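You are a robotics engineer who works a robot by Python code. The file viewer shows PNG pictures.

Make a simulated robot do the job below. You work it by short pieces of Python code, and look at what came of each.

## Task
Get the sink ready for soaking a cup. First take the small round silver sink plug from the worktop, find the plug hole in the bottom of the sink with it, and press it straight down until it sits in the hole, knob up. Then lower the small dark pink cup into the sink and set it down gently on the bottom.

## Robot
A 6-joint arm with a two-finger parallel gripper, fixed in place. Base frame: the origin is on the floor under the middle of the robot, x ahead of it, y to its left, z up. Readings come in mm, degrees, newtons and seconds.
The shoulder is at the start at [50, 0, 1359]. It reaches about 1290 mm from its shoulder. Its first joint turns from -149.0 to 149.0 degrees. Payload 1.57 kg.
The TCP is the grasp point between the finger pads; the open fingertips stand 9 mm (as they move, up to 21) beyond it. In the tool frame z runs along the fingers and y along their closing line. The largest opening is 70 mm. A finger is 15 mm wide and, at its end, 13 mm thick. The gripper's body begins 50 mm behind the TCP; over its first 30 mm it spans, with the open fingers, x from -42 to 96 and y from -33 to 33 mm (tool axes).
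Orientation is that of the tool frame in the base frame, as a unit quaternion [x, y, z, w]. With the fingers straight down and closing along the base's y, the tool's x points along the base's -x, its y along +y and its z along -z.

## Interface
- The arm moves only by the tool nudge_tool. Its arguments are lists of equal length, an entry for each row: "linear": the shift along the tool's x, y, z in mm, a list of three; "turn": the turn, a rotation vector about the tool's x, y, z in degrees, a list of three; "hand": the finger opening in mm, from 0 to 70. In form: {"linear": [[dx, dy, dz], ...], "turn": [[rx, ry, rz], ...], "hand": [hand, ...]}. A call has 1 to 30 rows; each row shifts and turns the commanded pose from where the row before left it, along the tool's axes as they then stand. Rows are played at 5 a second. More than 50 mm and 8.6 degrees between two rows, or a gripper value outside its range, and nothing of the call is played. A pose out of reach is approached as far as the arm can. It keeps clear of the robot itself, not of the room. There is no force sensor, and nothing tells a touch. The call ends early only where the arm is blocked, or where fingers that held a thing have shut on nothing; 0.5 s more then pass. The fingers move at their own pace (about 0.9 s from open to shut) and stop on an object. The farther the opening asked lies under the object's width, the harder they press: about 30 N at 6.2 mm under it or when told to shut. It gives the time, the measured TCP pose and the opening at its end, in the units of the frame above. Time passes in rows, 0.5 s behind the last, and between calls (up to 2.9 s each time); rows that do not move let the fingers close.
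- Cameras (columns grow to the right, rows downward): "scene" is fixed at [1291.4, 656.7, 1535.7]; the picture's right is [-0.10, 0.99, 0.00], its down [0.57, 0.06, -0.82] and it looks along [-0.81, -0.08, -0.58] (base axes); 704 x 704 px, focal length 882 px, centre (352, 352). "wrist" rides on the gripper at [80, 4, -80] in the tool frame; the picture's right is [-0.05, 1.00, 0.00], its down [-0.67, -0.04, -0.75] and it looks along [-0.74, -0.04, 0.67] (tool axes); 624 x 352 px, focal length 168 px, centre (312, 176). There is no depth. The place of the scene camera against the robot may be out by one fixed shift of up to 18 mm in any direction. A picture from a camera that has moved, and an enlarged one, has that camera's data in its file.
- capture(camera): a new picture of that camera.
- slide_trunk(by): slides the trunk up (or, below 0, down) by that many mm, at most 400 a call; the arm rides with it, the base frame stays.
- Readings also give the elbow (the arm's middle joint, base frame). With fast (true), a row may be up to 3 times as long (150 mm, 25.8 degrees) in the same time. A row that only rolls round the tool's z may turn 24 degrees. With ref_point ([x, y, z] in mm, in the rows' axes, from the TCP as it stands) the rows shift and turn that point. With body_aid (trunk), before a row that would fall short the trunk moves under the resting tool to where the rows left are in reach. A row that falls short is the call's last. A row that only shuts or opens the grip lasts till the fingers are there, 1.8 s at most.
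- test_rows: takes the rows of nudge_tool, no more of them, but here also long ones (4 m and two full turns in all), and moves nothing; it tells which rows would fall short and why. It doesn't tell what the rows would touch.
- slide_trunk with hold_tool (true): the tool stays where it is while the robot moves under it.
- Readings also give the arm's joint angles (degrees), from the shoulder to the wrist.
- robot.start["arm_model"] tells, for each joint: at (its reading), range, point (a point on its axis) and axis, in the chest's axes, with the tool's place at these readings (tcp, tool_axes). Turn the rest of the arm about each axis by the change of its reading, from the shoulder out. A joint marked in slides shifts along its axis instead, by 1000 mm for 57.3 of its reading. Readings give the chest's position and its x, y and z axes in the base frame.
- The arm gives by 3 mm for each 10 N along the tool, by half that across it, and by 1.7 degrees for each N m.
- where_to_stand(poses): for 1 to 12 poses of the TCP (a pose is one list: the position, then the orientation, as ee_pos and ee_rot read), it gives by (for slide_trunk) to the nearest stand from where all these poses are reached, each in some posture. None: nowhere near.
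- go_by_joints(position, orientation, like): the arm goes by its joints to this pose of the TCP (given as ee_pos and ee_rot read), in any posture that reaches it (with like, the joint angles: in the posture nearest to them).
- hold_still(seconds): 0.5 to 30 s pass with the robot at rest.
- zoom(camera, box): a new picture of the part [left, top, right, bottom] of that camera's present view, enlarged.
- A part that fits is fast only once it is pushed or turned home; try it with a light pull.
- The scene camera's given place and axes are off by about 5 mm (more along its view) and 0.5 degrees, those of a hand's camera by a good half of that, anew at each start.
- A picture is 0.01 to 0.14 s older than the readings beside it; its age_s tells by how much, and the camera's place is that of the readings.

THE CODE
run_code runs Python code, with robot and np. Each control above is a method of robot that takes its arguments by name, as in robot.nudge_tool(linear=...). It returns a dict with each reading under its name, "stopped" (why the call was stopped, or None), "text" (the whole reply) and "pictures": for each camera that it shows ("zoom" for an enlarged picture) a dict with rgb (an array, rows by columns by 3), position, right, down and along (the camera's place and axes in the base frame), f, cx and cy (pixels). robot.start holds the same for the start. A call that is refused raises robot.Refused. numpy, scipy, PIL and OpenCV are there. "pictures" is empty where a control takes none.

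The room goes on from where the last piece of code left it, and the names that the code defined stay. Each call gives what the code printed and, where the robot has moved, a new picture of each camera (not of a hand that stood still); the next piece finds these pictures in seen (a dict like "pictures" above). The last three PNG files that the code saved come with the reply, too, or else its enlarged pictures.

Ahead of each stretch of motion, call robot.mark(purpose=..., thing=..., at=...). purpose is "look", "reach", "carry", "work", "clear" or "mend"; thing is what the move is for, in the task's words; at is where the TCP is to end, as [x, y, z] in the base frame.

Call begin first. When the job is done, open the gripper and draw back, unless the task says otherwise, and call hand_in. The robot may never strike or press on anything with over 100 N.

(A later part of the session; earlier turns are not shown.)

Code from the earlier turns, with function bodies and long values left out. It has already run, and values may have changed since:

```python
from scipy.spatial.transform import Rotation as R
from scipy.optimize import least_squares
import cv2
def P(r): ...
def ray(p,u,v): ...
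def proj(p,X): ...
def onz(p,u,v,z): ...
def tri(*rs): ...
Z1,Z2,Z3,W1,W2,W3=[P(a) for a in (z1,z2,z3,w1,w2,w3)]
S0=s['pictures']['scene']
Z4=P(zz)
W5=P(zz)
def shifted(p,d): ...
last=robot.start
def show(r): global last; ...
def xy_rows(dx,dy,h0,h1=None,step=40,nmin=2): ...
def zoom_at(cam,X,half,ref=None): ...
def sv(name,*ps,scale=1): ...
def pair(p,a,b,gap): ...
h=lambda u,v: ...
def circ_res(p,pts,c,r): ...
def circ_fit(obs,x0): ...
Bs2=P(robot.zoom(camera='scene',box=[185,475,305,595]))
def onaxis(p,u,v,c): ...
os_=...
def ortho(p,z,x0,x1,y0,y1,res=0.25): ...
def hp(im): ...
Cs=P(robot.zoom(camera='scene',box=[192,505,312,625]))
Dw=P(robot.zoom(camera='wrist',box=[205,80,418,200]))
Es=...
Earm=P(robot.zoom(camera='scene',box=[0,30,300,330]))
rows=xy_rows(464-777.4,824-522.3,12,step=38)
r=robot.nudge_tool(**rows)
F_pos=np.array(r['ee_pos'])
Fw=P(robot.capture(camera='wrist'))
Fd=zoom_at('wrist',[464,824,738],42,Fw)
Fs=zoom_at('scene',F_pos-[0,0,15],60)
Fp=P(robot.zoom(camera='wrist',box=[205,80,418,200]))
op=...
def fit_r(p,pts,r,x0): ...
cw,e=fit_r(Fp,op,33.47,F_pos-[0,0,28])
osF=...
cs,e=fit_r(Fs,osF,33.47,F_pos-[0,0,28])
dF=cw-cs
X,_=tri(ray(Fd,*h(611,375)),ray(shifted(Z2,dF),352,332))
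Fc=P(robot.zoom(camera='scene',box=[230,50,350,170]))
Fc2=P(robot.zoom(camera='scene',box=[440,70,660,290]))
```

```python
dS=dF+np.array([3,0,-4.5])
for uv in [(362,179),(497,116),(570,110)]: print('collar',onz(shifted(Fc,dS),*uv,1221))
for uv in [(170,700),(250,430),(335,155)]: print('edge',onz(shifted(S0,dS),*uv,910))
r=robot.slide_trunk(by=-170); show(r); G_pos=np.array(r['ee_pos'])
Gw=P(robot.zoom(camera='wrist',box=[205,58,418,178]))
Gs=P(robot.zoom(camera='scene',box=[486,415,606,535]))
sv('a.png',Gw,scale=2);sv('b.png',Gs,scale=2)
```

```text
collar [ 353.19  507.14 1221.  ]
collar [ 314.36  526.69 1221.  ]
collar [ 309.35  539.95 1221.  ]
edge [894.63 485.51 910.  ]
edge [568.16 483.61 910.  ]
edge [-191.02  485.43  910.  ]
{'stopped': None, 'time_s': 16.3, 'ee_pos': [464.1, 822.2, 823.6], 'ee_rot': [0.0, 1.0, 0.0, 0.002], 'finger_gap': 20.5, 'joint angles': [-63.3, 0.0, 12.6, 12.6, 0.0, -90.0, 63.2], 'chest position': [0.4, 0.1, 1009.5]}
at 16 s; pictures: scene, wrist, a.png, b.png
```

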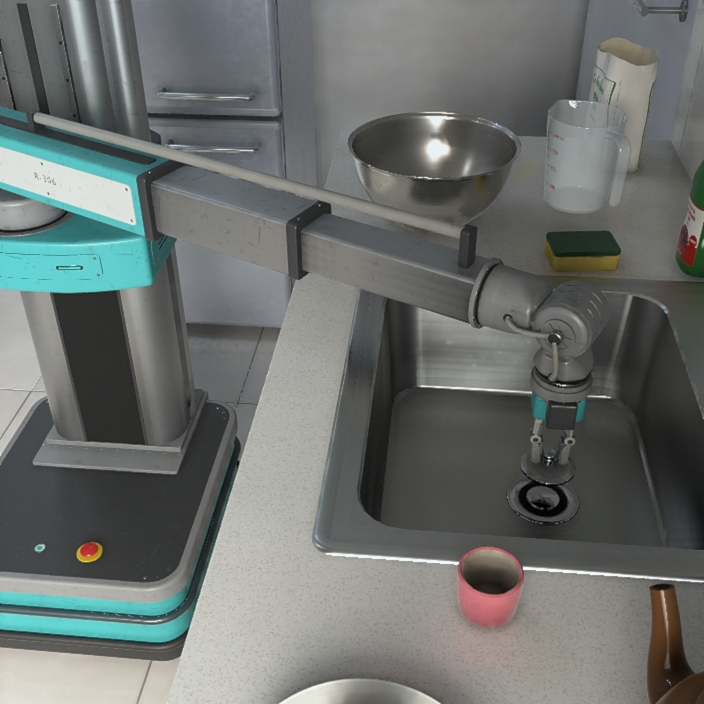

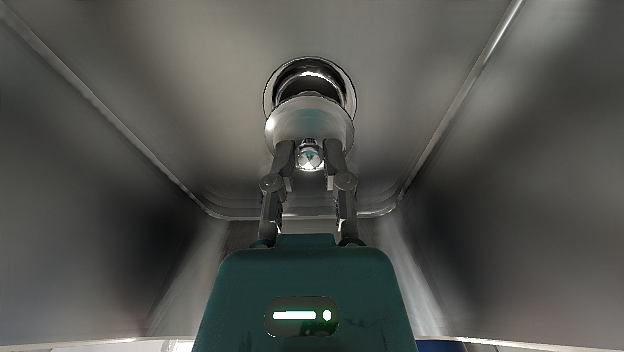

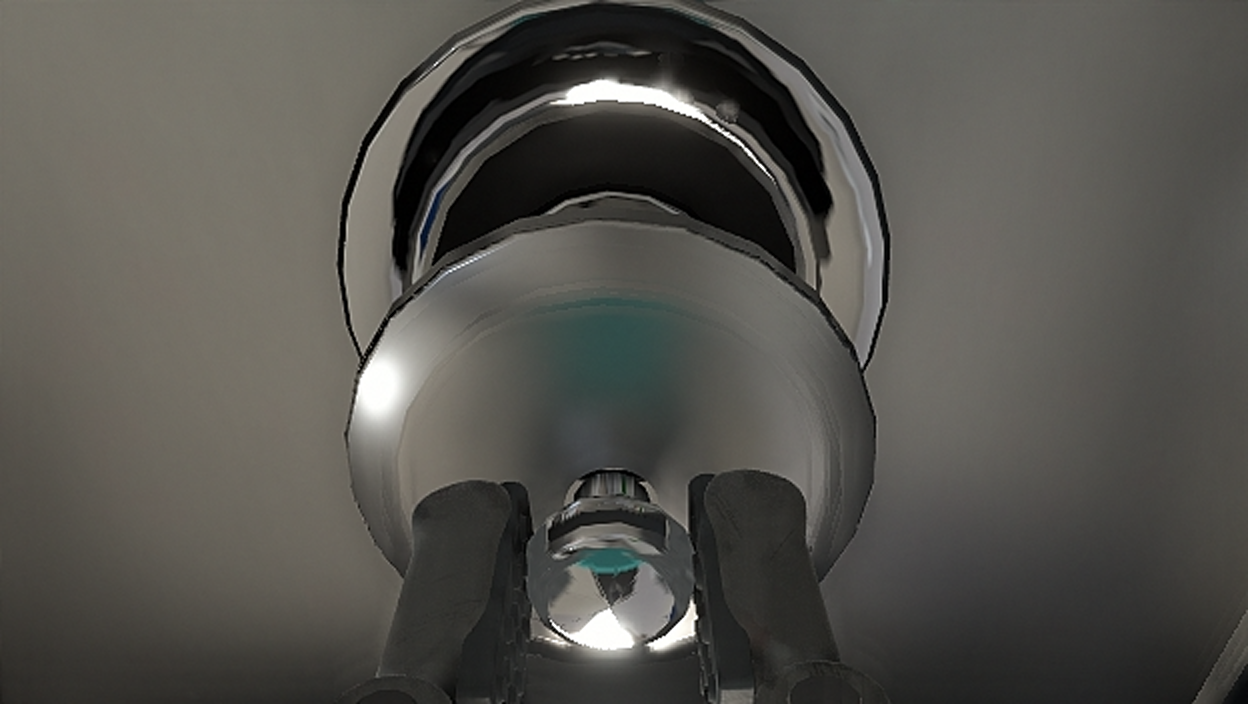

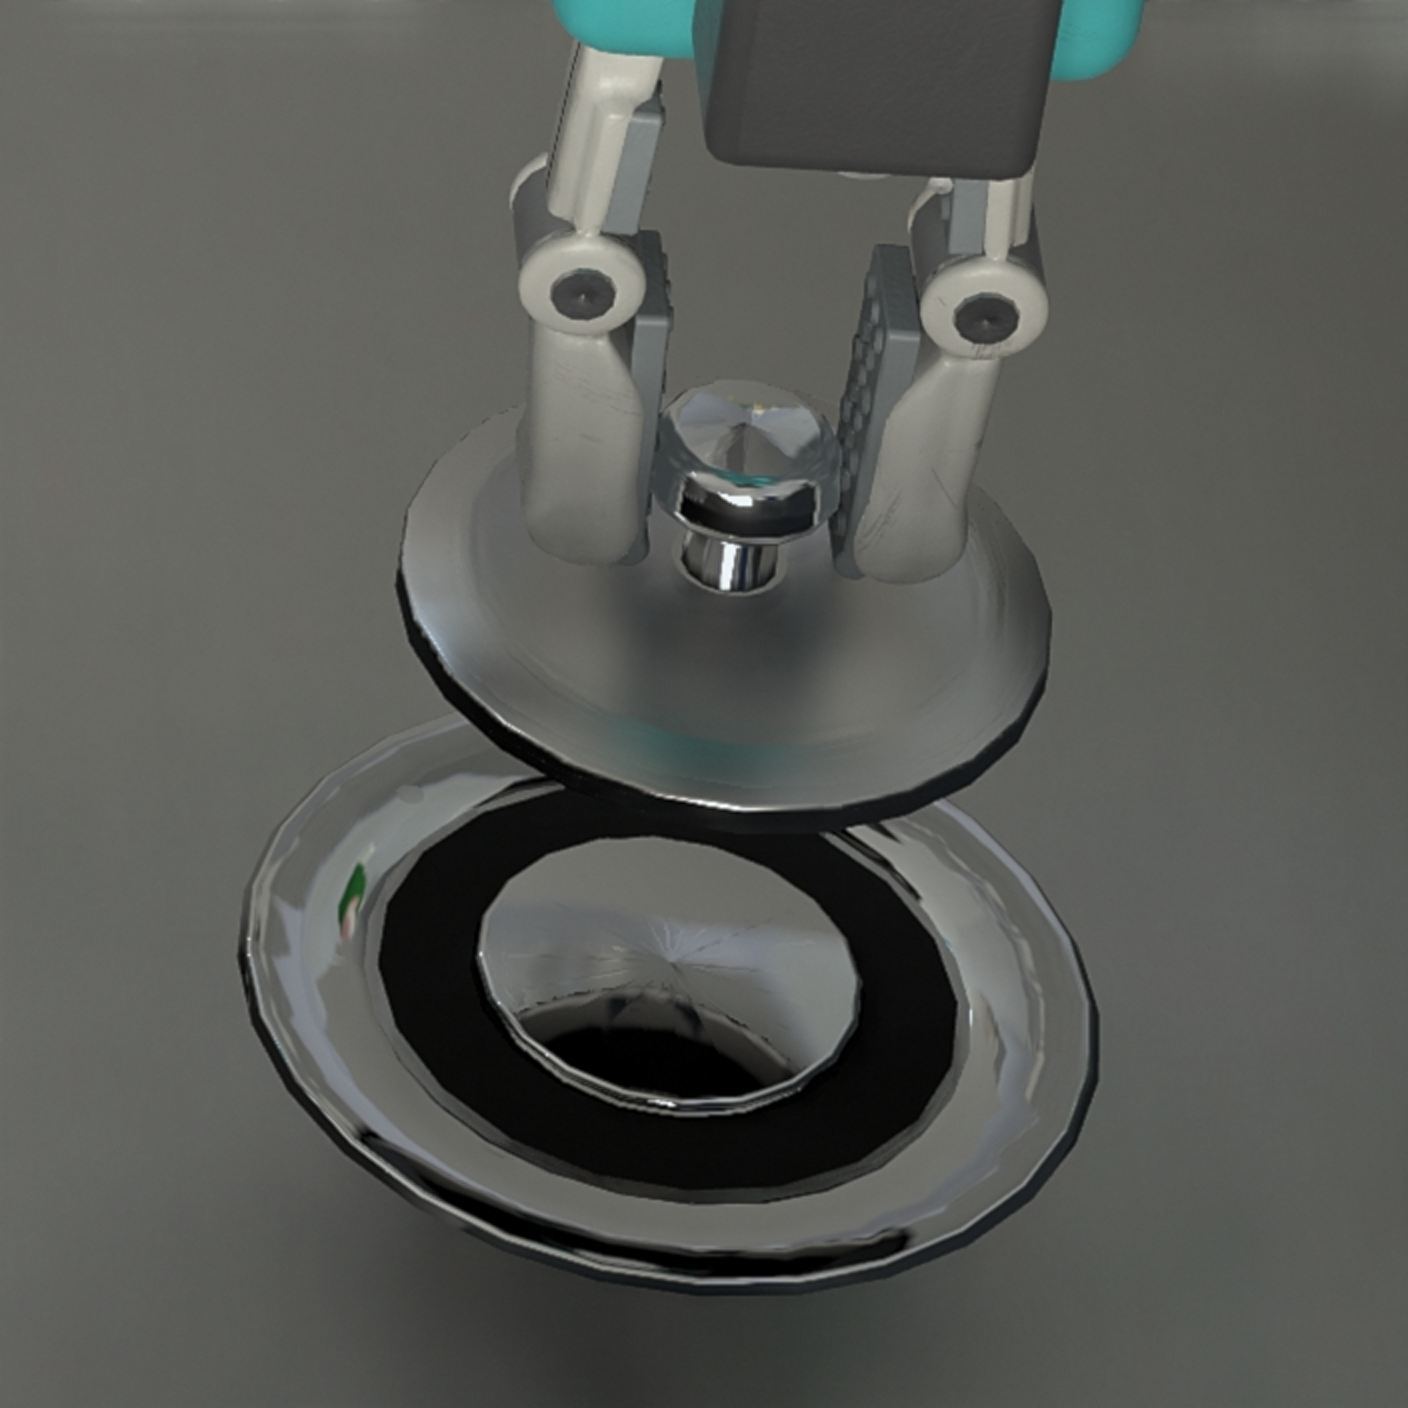

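```python
Gp=P(robot.zoom(camera='wrist',box=[205,80,418,200]))
Gw2=P(robot.zoom(camera='wrist',box=[249,50,373,120]))
cw,e=fit_r(Gp,op,33.47,G_pos-[0,0,28]);print('disc wrist',cw,e,cw-Gp['position'])
osG=[h(*a) for a in [(401,570),(407,510),(435,459),(482,423),(980,492),(1025,548),(1050,612),(1048,672),(1022,727),(975,770),(907,798),(830,811),(740,810),(652,795),(570,765),(498,722),(445,672),(412,620)]]
cs,e=fit_r(Gs,osG,33.47,G_pos-[0,0,28]);print('disc scene',cs,e,cw-cs)
dG=cw-cs
zc=lambda u,v:(110+u/3,170+v/3)
outS=[zc(*a) for a in [(88,480),(108,362),(150,280),(215,214),(305,158),(420,112),(545,90),(690,88),(830,112),(970,158),(1090,215),(1190,283),(1275,370),(1335,470),(1362,560),(1358,660),(1330,750),(1262,835),(1165,897),(1050,945),(915,972),(770,975),(625,955),(485,915),(360,852),(250,770),(160,675),(105,575)]]
outW=[h(*a) for a in [(363,355),(348,320),(340,265),(345,200),(368,138),(408,80),(460,35),(525,3),(715,8),(780,46),(835,98),(872,165),(887,235),(884,300),(868,360)]]
blkS=[zc(*a) for a in [(290,495),(303,405),(358,328),(445,268),(560,235),(695,229),(830,250),(955,300),(1055,372),(1125,460),(1158,555),(1150,650),(1098,732),(1010,795),(890,830),(755,833),(615,808),(487,757),(385,680),(318,592)]]
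blkW=[h(*a) for a in [(433,262),(447,205),(478,160),(520,125),(575,105),(630,100),(690,116),(738,148),(775,195),(795,255)]]
for n,a,b in (('outer',outS,outW),('black',blkS,blkW)):
    x,e=circ_fit([(shifted(Z2,dG),a),(Gw,b)],[464,822,750,40]);print(n,x,e,x[:3]-cw)
print('apex',onaxis(shifted(Gs,dG),*h(672,962),x)-cw)
ka,e=tri(ray(shifted(Gs,dG),*h(746,424)),ray(Gw,*h(611,608)));print('knob apex',ka-cw,e)
Gc=P(robot.zoom(camera='scene',box=[250,190,370,310]))
sv('a.png',Gw2,scale=2);sv('b.png',Gc,scale=2)
```

```text
disc wrist [460.7  822.93 797.95] 0.17107738986976945 [  77.     -5.77 -104.15]
disc scene [469.72 812.07 801.11] 0.21356636063588091 [-9.03 10.86 -3.16]
outer [463.9  822.92 745.01  44.71] 0.38710721748814125 [  3.2   -0.01 -52.94]
black [463.46 823.19 743.97  30.58] 0.3539090742712102 [  2.76   0.26 -53.98]
apex [  2.83   0.65 -50.83]
knob apex [-0.15 -0.38 22.73] [np.float64(0.3100252629891703), np.float64(0.31002526298908817)]
at 16 s; pictures: a.png, b.png
```

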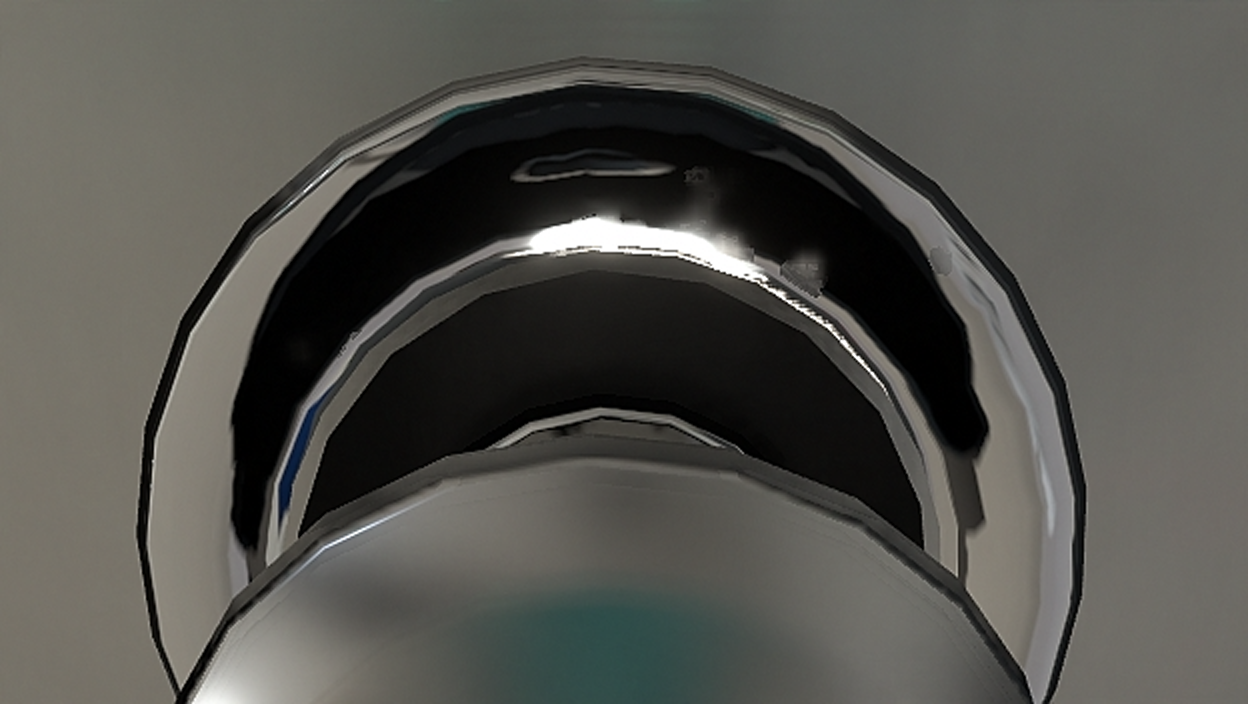

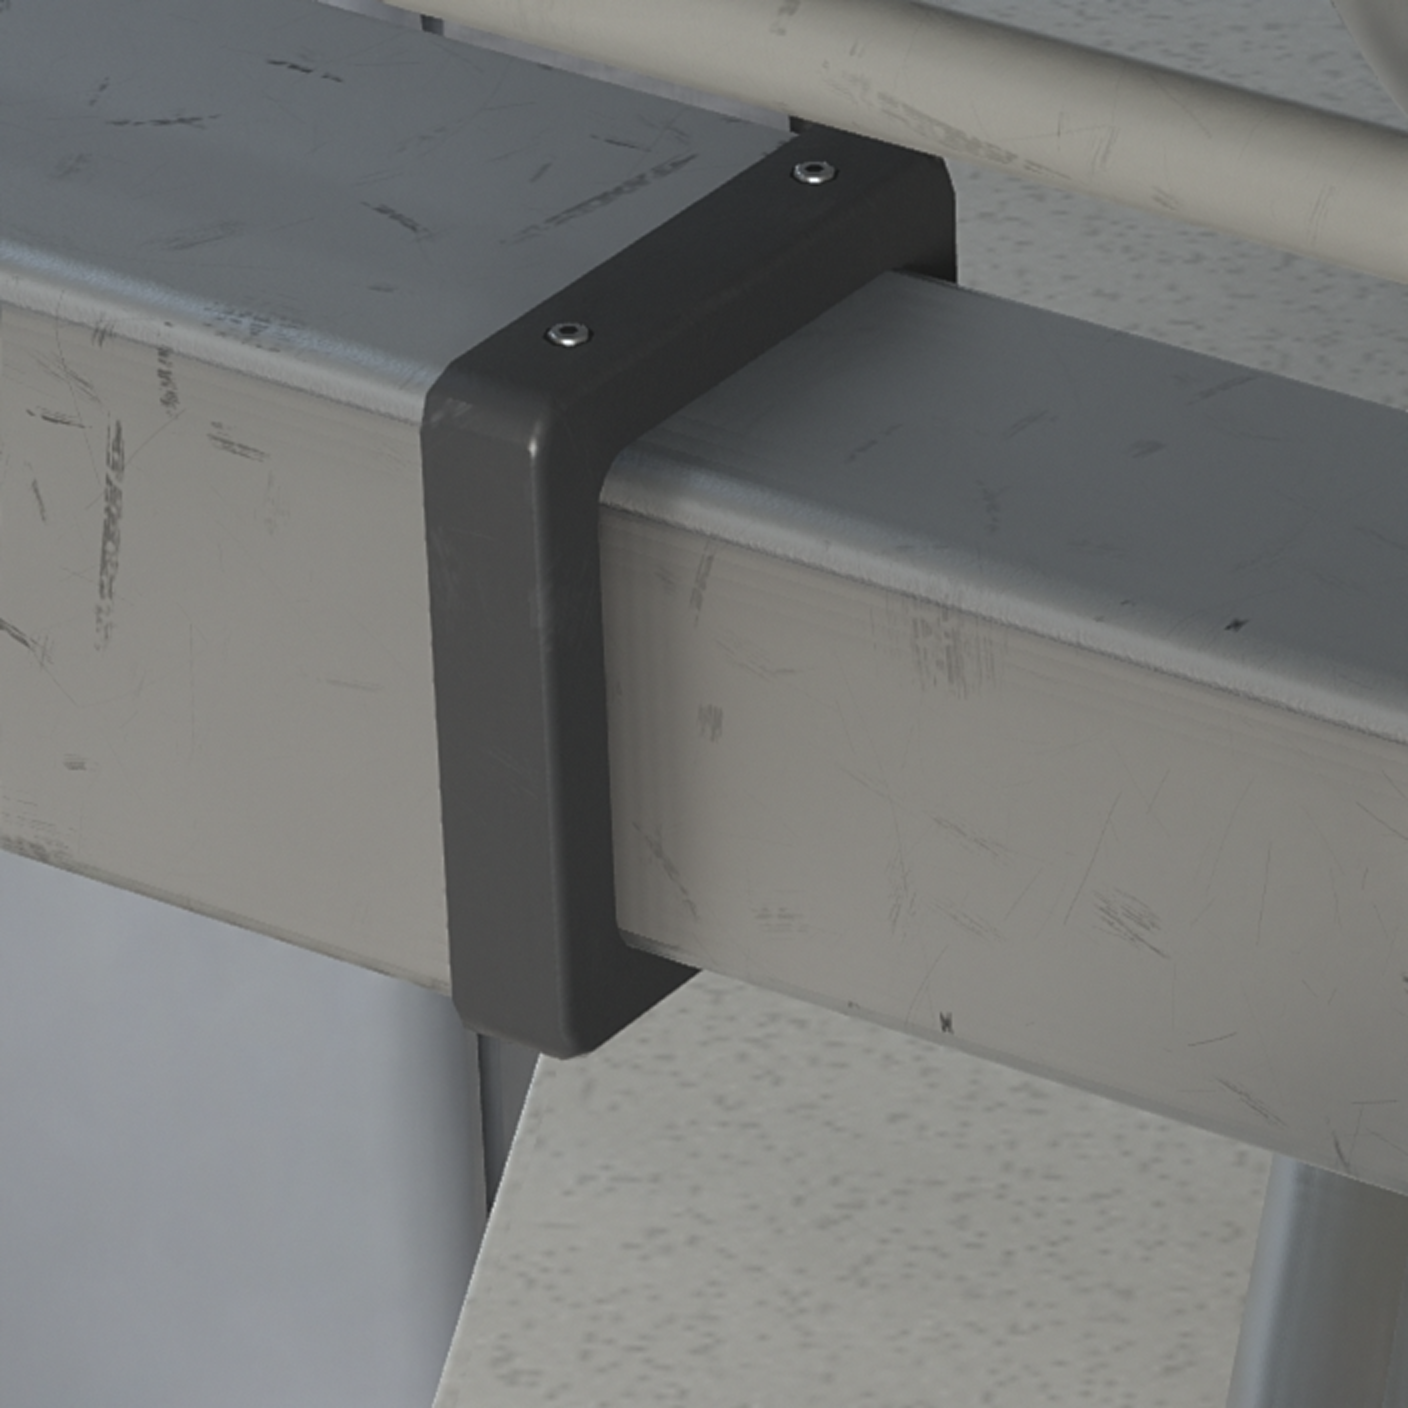

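```python
def corr(p,x):
    Rm=R.from_rotvec(np.radians(x[3:6])).as_matrix(); q=dict(p)
    q['position']=p['position']+x[:3]
    for k in ('right','down','along'): q[k]=Rm@p[k]
    return q
# knuckle caps (camera side): picture, TCP, gap, left px, right px
K=[(Z4,[442.4,408.1,1172.5],69.9,(103,366),(542,379),0),
   (Bs2,[775.0,520.0,997.8],46.3,h(159,268),h(1112,332),1),
   (Cs,[777.5,522.3,943.6],37.7,h(228,506),h(1023,563),2),
   (Es,[777.5,522.3,993.8],20.5,h(376,447),h(941,485),3),
   (Fs,[463.9,822.5,993.6],20.5,h(501,446),h(945,468),3),
   (Gs,[463.9,822.5,823.5],20.5,h(583,294),h(986,318),3)]
def f(x):
    res=[]
    for p,T,g,a,b,i in K:
        q=corr(p,x); T=np.array(T)
        zk=x[8]+[11.3,4.3,2.4,0][i]+x[9+i]
        for sg,uv in ((-1,a),(1,b)):
            X=T+[x[6],sg*(g+x[7])/2,zk]; dep=(X-q['position'])@q['along']
            res+=list((proj(q,X)-uv)*dep/q['f']/0.5)
    res+=list(x[:3]/10)+list(x[3:6]/0.4)+[(x[6]-8)/1.0,(x[8]-22.5)/1.5]+list(x[9:13]/0.5)
    return res
s_=least_squares(f,np.r_[np.zeros(6),8,22,22,0,0,0,0]);XS=s_.x;print(XS,np.array(s_.fun)[:24]*.5)
print('plug disc on worktop',fit_r(corr(Z1,XS),os_,33.47,[775,519,913]), 'on axis',onaxis(corr(Z1,XS),349,352,np.array([777.3,522.3])))
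print('drain',onaxis(corr(Z2,XS),*zc(725,531),np.array([466.8,822.8])))
hd=np.radians(63.3);ax=np.array([np.cos(hd),np.sin(hd),0]);nn=np.array([np.sin(hd),-np.cos(hd),0])
def arm(X,zax): return np.array([(X-[50,0,0])@ax,(X-[50,0,0])@nn,X[2]-zax])
for n,a,b in [('screw1',(362,178),h(568,332)),('screw2',(497,115),h(814,170)),('mark',(569,565),h(946,1022)),('spot',(96,453),h(75,763))]:
    o,d_=ray(corr(Fc,XS),*a); X,e=tri((o-[0,0,170.1],d_),ray(corr(Gc,XS),*b));print(n,X,arm(X,1009.5),e[0])
for z in (1045,1048,1051,1054):
    print(z,arm((onz(corr(Gc,XS),*h(568,336),z)+onz(corr(Gc,XS),*h(814,174),z))/2,1009.5))
for w in (30,34,38):
    o,d_=ray(corr(Gc,XS),*h(565,1058));t=(w-(o-[50,0,0])@nn)/(d_@nn);print('bottom corner',w,arm(o+t*d_,1009.5))
```

```text
[ 3.47 12.05  5.36 -0.31  0.12 -0.1   7.97 20.66 22.38  0.05 -0.06 -0.28
  0.27] [ 0.07 -0.11 -0.57  0.21  0.01 -0.05 -0.96  0.04  0.72 -0.31  0.1  -0.2
 -0.18  0.03  0.57  0.21  0.19  0.    0.93  0.07 -0.75 -0.   -0.1   0.12]
plug disc on worktop (array([781.1 , 523.52, 925.97]), np.float64(0.3391556212592075)) on axis [777.3  522.31 920.45]
drain [466.92 823.44 745.24]
screw1 [ 326.15  501.14 1053.85] [571.78  21.53  44.35] 0.3309138631696159
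screw2 [ 284.5   521.45 1053.41] [571.21 -24.8   43.91] 0.43515697172275836
mark [354.78 543.12 989.5 ] [622.16  28.25 -20.  ] 0.42214893132357406
spot [313.69 442.44 992.95] [513.74  36.77 -16.55] 0.14548242174575843
1045 [562.   -15.46  35.5 ]
1048 [565.6  -10.45  38.5 ]
1051 [569.2   -5.45  41.5 ]
1054 [572.8   -0.45  44.5 ]
bottom corner 30 [573.73  30.   -38.57]
bottom corner 34 [576.71  34.   -35.65]
bottom corner 38 [579.69  38.   -32.73]
at 16 s; pictures: none, as the robot has not moved
```

```python
robot.mark(purpose='carry',thing='small round silver sink plug',at=[467,823,773])
r=robot.nudge_tool(linear=[[-3.0,0.3,0]],turn=[[0,0,0]],hand=[12]); show(r)
Hs=P(robot.zoom(camera='scene',box=[486,415,606,535]))
Hw=P(robot.zoom(camera='wrist',box=[249,50,373,120]))
def shift_of(a,b,box,m=60,off=(0,0)):
    x0,y0,x1,y1=box
    g=lambda p:cv2.GaussianBlur(p['rgb'].astype(np.float32).mean(2),(0,0),1)
    A=g(a)[y0:y1,x0:x1];B=g(b)
    X0=max(0,x0-m+off[0]);Y0=max(0,y0-m+off[1]);B=B[Y0:y1+m+off[1],X0:x1+m+off[0]]
    c=cv2.matchTemplate(B,A,cv2.TM_CCOEFF_NORMED);i,j=np.unravel_index(c.argmax(),c.shape)
    sub=lambda l,m_,r_:0.5*(l-r_)/(l-2*m_+r_)
    di=sub(c[i-1,j],c[i,j],c[i+1,j]) if 0<i<c.shape[0]-1 else 0
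    dj=sub(c[i,j-1],c[i,j],c[i,j+1]) if 0<j<c.shape[1]-1 else 0
    return np.array([j+dj+X0-x0,i+di+Y0-y0]),c.max()
sh,c=shift_of(Gs,Hs,(250,110,530,300));print(sh,c)
q=corr(Gs,XS);mv=onz(q,370+sh[0],210+sh[1],825)-onz(q,370,210,825);print('moved',mv)
if np.hypot(mv[0]-2.95,mv[1]-0.3)<1.2:
    r=robot.slide_trunk(by=-43); show(r); I_pos=np.array(r['ee_pos'])
    Is=P(robot.zoom(camera='scene',box=[486,415,606,535]))
    Iw=P(robot.zoom(camera='wrist',box=[223,78,401,178]))
    Ic=P(robot.zoom(camera='scene',box=[250,220,370,340]))
    sv('a.png',Iw,scale=2);sv('b.png',Is,scale=2);sv('c.png',Ic)
```

```text
{'stopped': None, 'time_s': 16.8, 'ee_pos': [466.7, 823.7, 822.8], 'ee_rot': [0.0, 1.0, 0.0, 0.001], 'finger_gap': 20.5, 'joint angles': [-63.1, 0.0, 12.7, 12.7, 0.0, -90.0, 63.1], 'chest position': [0.3, 0.2, 1009.5]}
[0.29 8.38] 0.99358547
moved [ 2.63 -0.15  0.  ]
{'stopped': None, 'time_s': 17.7, 'ee_pos': [466.7, 823.9, 779.9], 'ee_rot': [0.0, 1.0, 0.0, 0.002], 'finger_gap': 20.5, 'joint angles': [-63.1, 0.0, 12.7, 12.7, 0.0, -90.0, 63.1], 'chest position': [-0.4, 0.1, 966.5]}
at 18 s; pictures: scene, wrist, a.png, b.png, c.png
```

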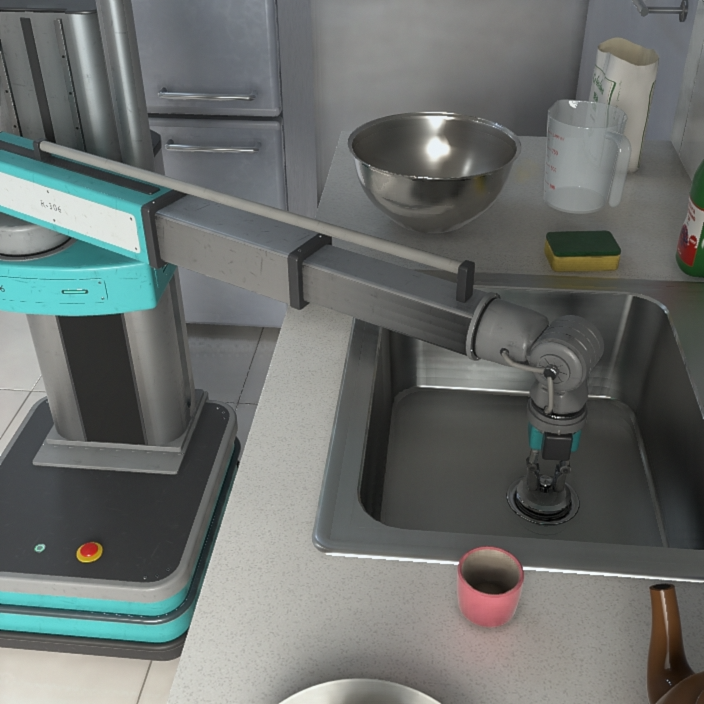

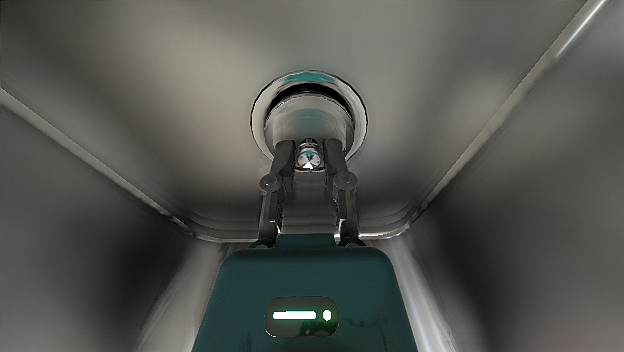

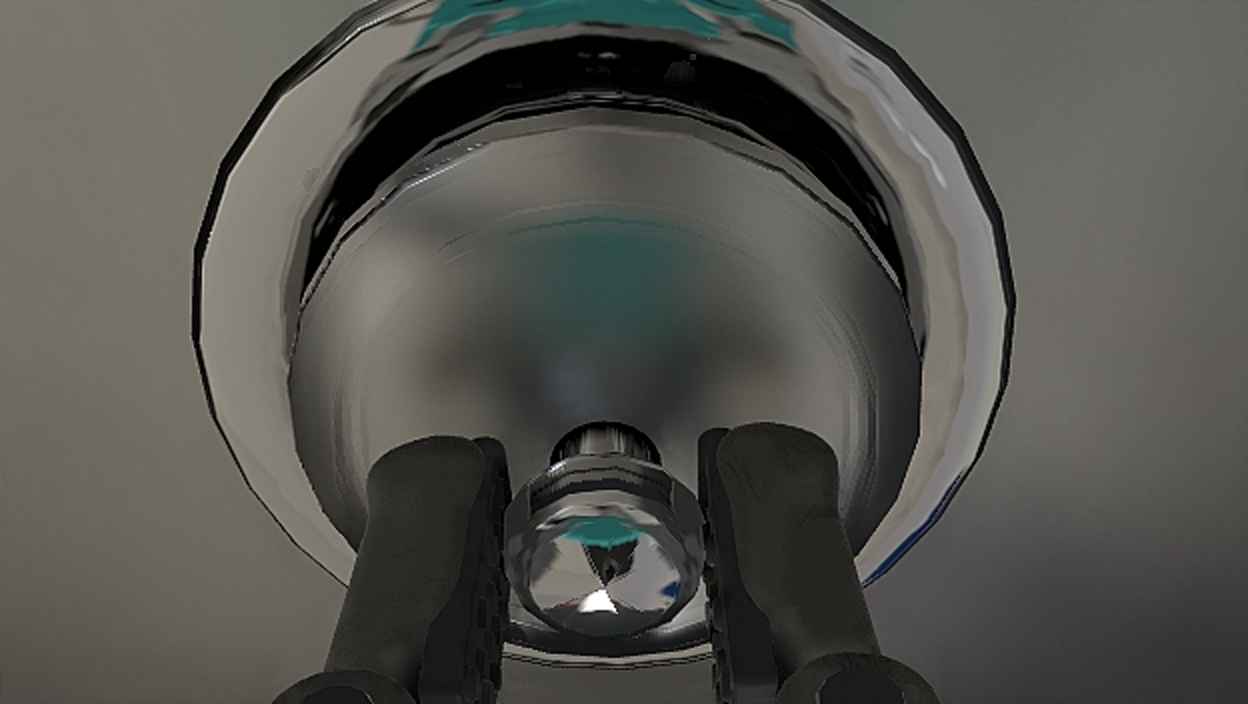

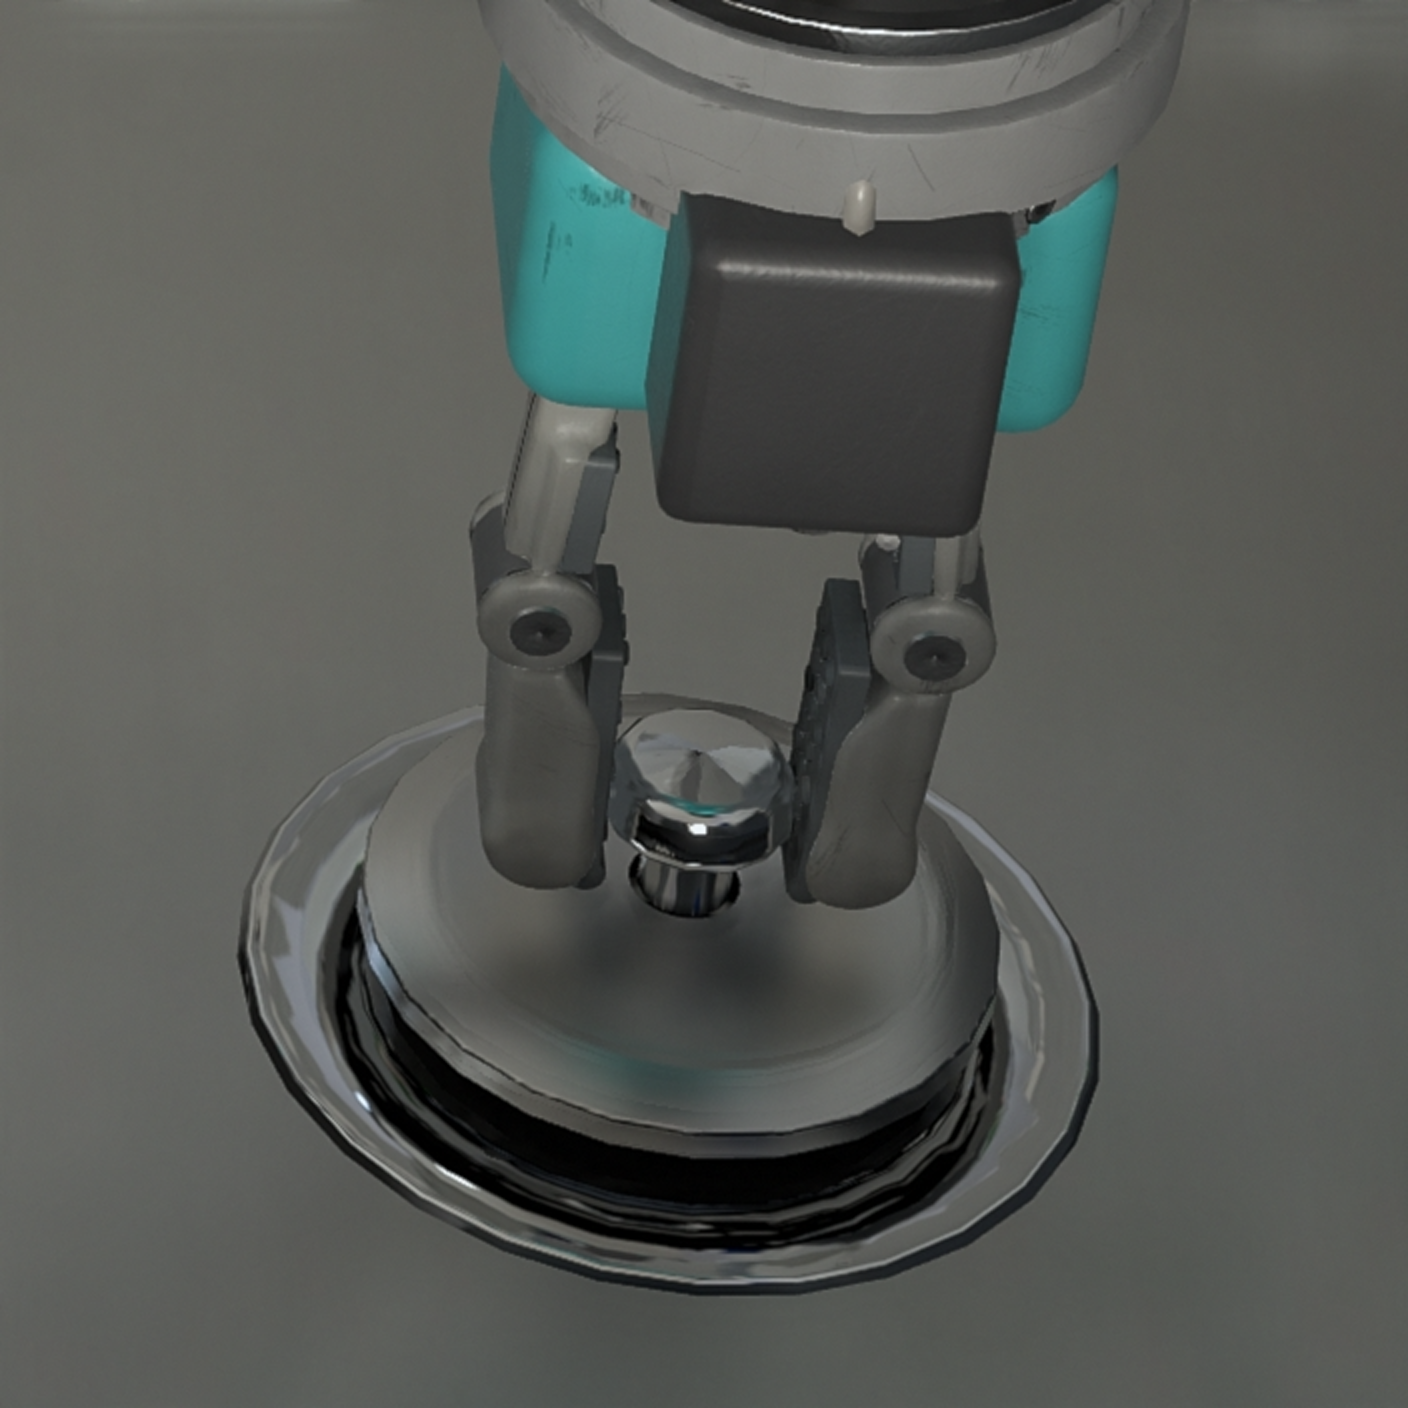

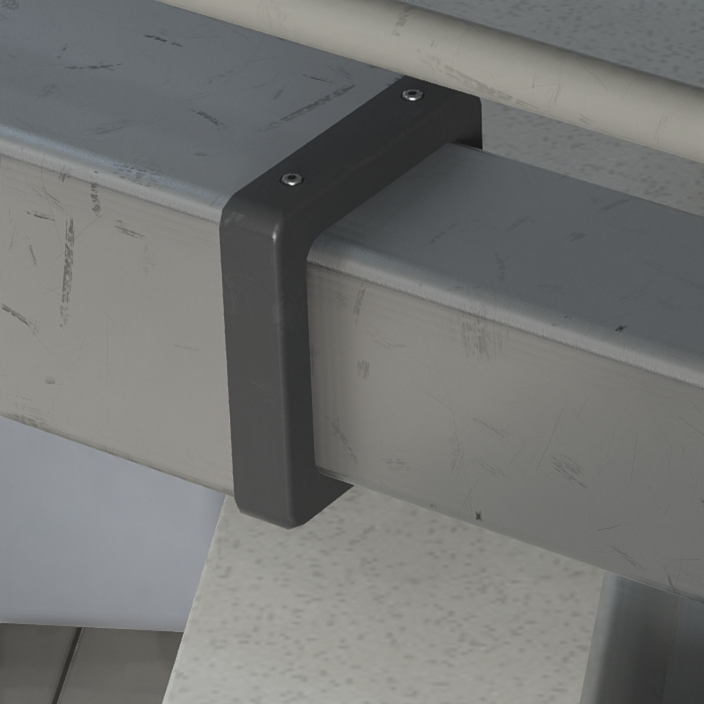

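```python
Ip=P(robot.zoom(camera='wrist',box=[205,80,418,200]))
cw,e=fit_r(Ip,op,33.47,I_pos-[0,0,28])
outI=[h(*a) for a in [(345,583),(298,545),(252,490),(217,420),(200,340),(202,255),(230,168),(282,92),(360,28),(860,42),(945,125),(993,210),(1008,298),(1000,385),(972,465),(930,528),(880,578)]]
x,e=fit_r(Iw,outI,44.5,cw-[0,0,10]);print(x-cw,e)
if np.hypot(*(x-cw)[:2])<1.6:
    robot.mark(purpose='work',thing='small round silver sink plug',at=[467,823,770])
    r=robot.slide_trunk(by=-10); show(r)
    Js=P(robot.zoom(camera='scene',box=[486,415,606,535]))
    Jw=P(robot.zoom(camera='wrist',box=[223,78,401,178]))
    Jc=P(robot.zoom(camera='scene',box=[250,220,370,340]))
    def report(As,Ac,Bs_,Bc):
        for n,box in [('flange',(270,20,580,130)),('body',(320,120,520,270)),('knuckle',(230,270,510,350)),('knob',(308,352,398,460)),('disc',(280,500,420,575))]:
            sh,c=shift_of(As,Bs_,box);print(n,sh,round(float(c),3))
        sh,c=shift_of(Ac,Bc,(230,150,560,470));print('collar',sh,c)
    report(Is,Ic,Js,Jc)
    q=corr(Is,XS);print('px per 10mm',[proj(q,np.array(X)-[0,0,10])-proj(q,X) for X in ([467,823,780],[475,823,800],[509,823,850])],proj(corr(Ic,XS),[340,520,957])-proj(corr(Ic,XS),[340,520,967]))
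    sv('a.png',Jw,scale=2);sv('b.png',Js,scale=2);sv('c.png',Jc)
```

```text
[ 0.63 -0.48 -8.63] 0.1323868285696482
{'stopped': None, 'time_s': 18.4, 'ee_pos': [466.2, 822.8, 772.0], 'ee_rot': [0.001, 1.0, 0.002, 0.002], 'finger_gap': 20.5, 'joint angles': [-63.1, 0.0, 12.7, 12.7, 0.0, -89.8, 63.2], 'chest position': [-0.5, 0.3, 956.1]}
flange [-7.61 26.13] 0.996
body [-7.16 25.67] 0.986
knuckle [-5.16 24.23] 0.958
knob [-4.12 21.72] 0.965
disc [-3.65 21.68] 0.977
collar [-2.96 29.61] 0.99701947
px per 10mm [array([-5.68, 34.52]), array([-5.85, 35.33]), array([-6.42, 37.66])] [ 1.38 39.63]
at 18 s; pictures: scene, wrist, a.png, b.png, c.png
```

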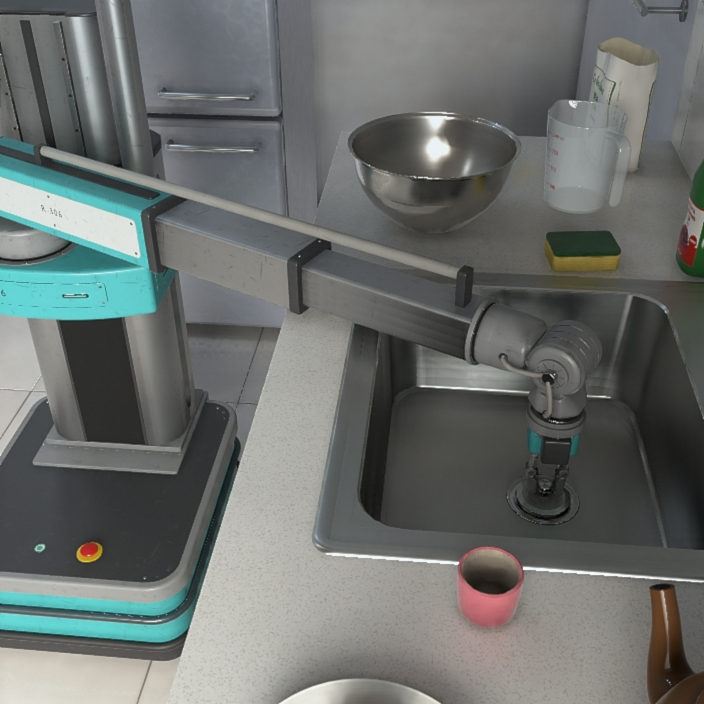

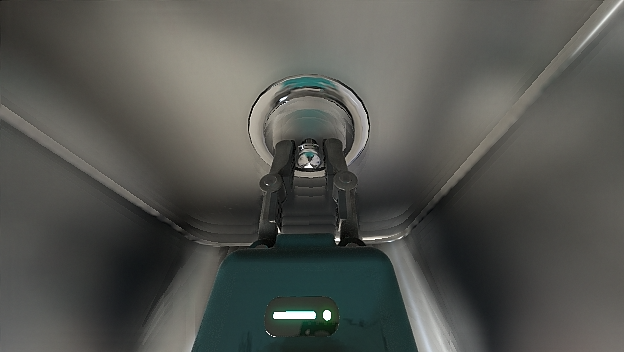

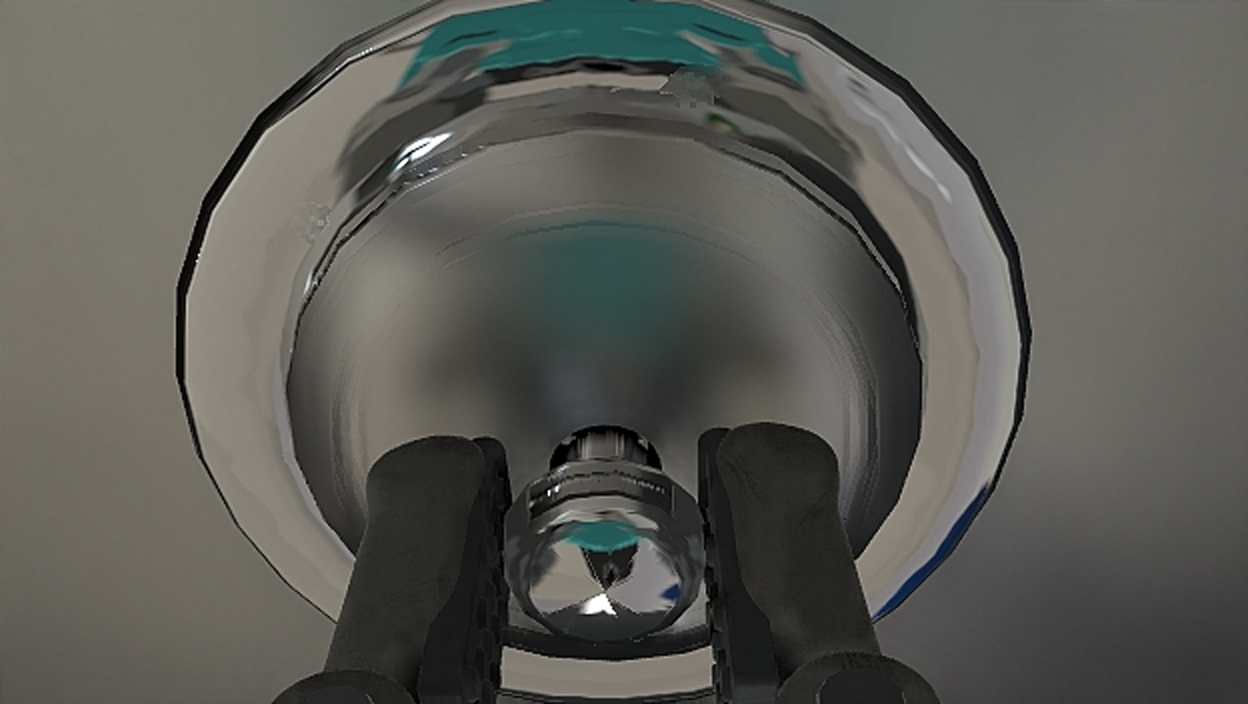

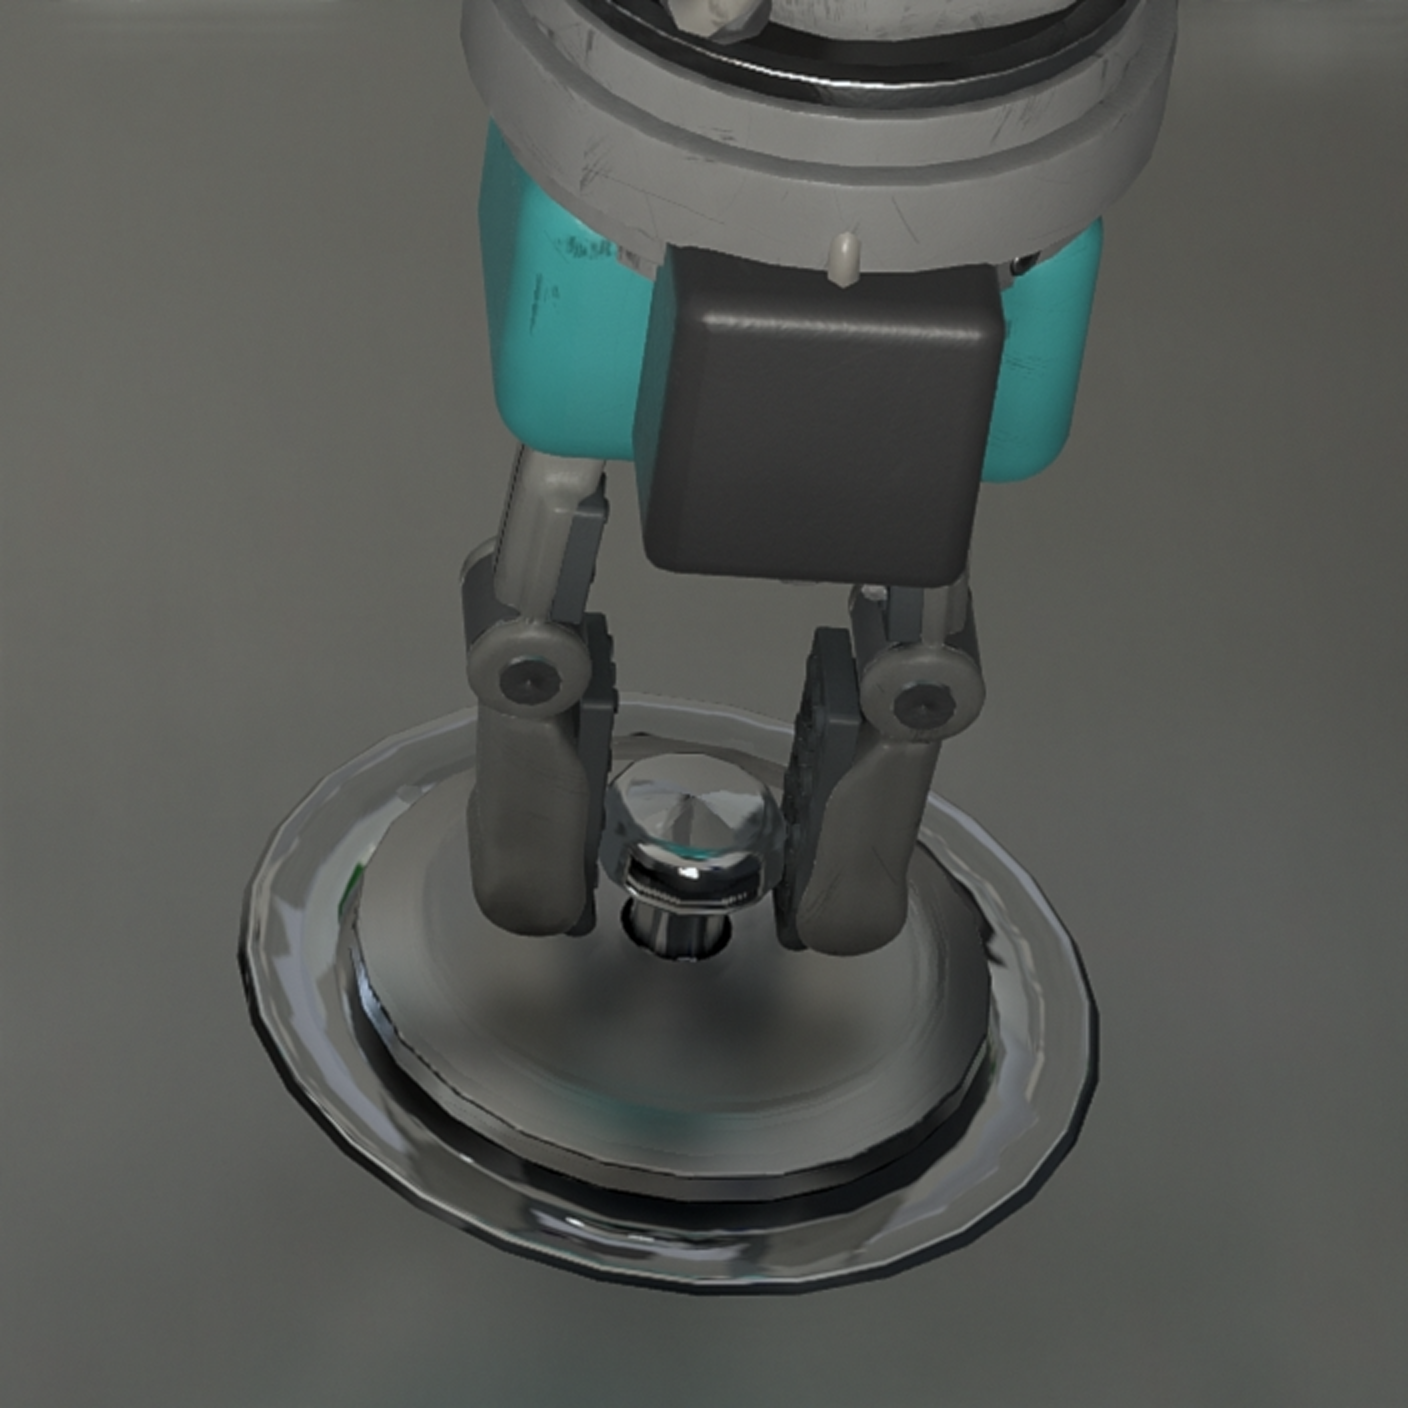

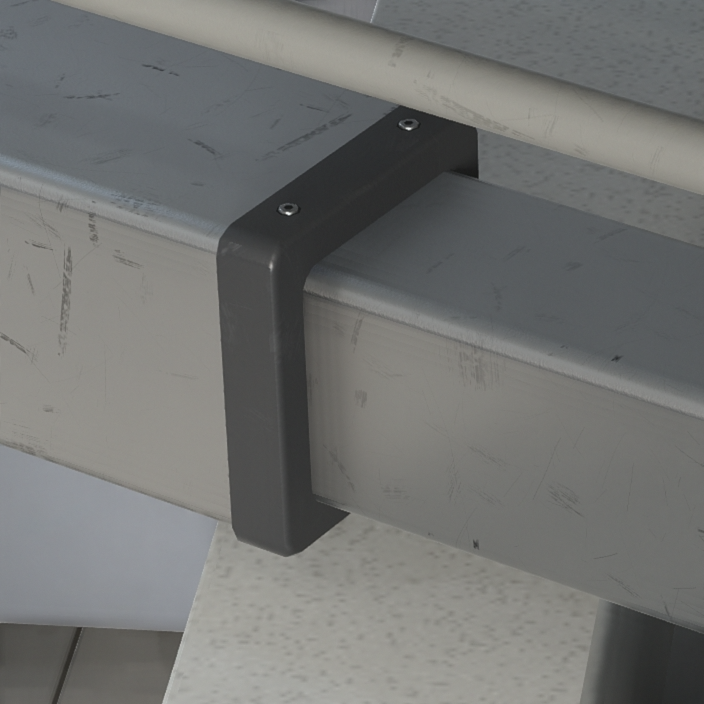

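```python
print(last['text'])
Jfull=P(robot.capture(camera='scene'))
q=corr(Js,XS)
osJ=[h(*a) for a in [(355,935),(362,878),(390,828),(433,789),(965,900),(988,965),(988,1030),(965,1087),(918,1133),(852,1164),(773,1177),(688,1175),(602,1160),(522,1130),(452,1088),(400,1040),(367,988)]]
dr,e=fit_r(corr(Z2,XS),outS,44.7,[467,823,746]);print('drain outer',dr,e)
for z in (750,751,752,753):
    s_=least_squares(lambda x:circ_res(q,osJ,[x[0],x[1],z+dr[2]-746],x[2]),[467,823,33]);print(z-746,s_.x-[dr[0],dr[1],0],np.std(s_.fun))
outJ=[h(*a) for a in [(335,622),(288,585),(238,525),(203,460),(185,378),(186,292),(212,205),(265,130),(345,62),(865,58),(905,100),(968,175),(1008,255),(1021,335),(1012,425),(985,505),(940,568),(885,615)]]
dJ=[h(*a) for a in [(600,131),(690,138),(775,170),(848,222),(898,288),(921,362),(920,440),(897,510),(860,560),(355,555),(310,485),(288,395),(298,325),(337,250),(400,188),(492,146)]]
a,e1=fit_r(Jw,outJ,44.5,[463,823,745]);b,e2=fit_r(Jw,dJ,33.47,[463,823,748]);print(a,b,b-a,e1,e2)
Jd=P(robot.zoom(camera='scene',box=[500,455,586,541]))
sv('a.png',np.clip(Jd['rgb'].astype(float)*1.8,0,255),scale=2)
```

```text
time_s: 18.4
ee_pos: [466.2, 822.8, 772.0]
ee_rot: [0.001, 1.0, 0.002, 0.002]
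finger_gap: 20.5
joint angles: [-63.1, 0.0, 12.7, 12.7, 0.0, -89.8, 63.2]
elbow: [424.7, 734.8, 955.1]
trunk travel left (down, up): [-452.0, 518.0]
chest position: [-0.5, 0.3, 956.1]
chest axes: [[1.0, 0.0001, 0.0009], [-0.0001, 1.0, 0.0014], [-0.0009, -0.0014, 1.0]]
drain outer [474.44 821.7  753.69] 0.22817462498596133
4 [ 0.07  0.28 33.46] 0.27767170576264344
5 [ 1.12  0.09 33.42] 0.27731724704908123
6 [ 2.16 -0.11 33.38] 0.2769627883355753
7 [ 3.21 -0.3  33.33] 0.27660832962206133
[463.78 822.41 744.57] [462.86 822.9  747.22] [-0.92  0.49  2.64] 0.2229568436658331 0.12695177404637847
at 18 s; pictures: a.png
```

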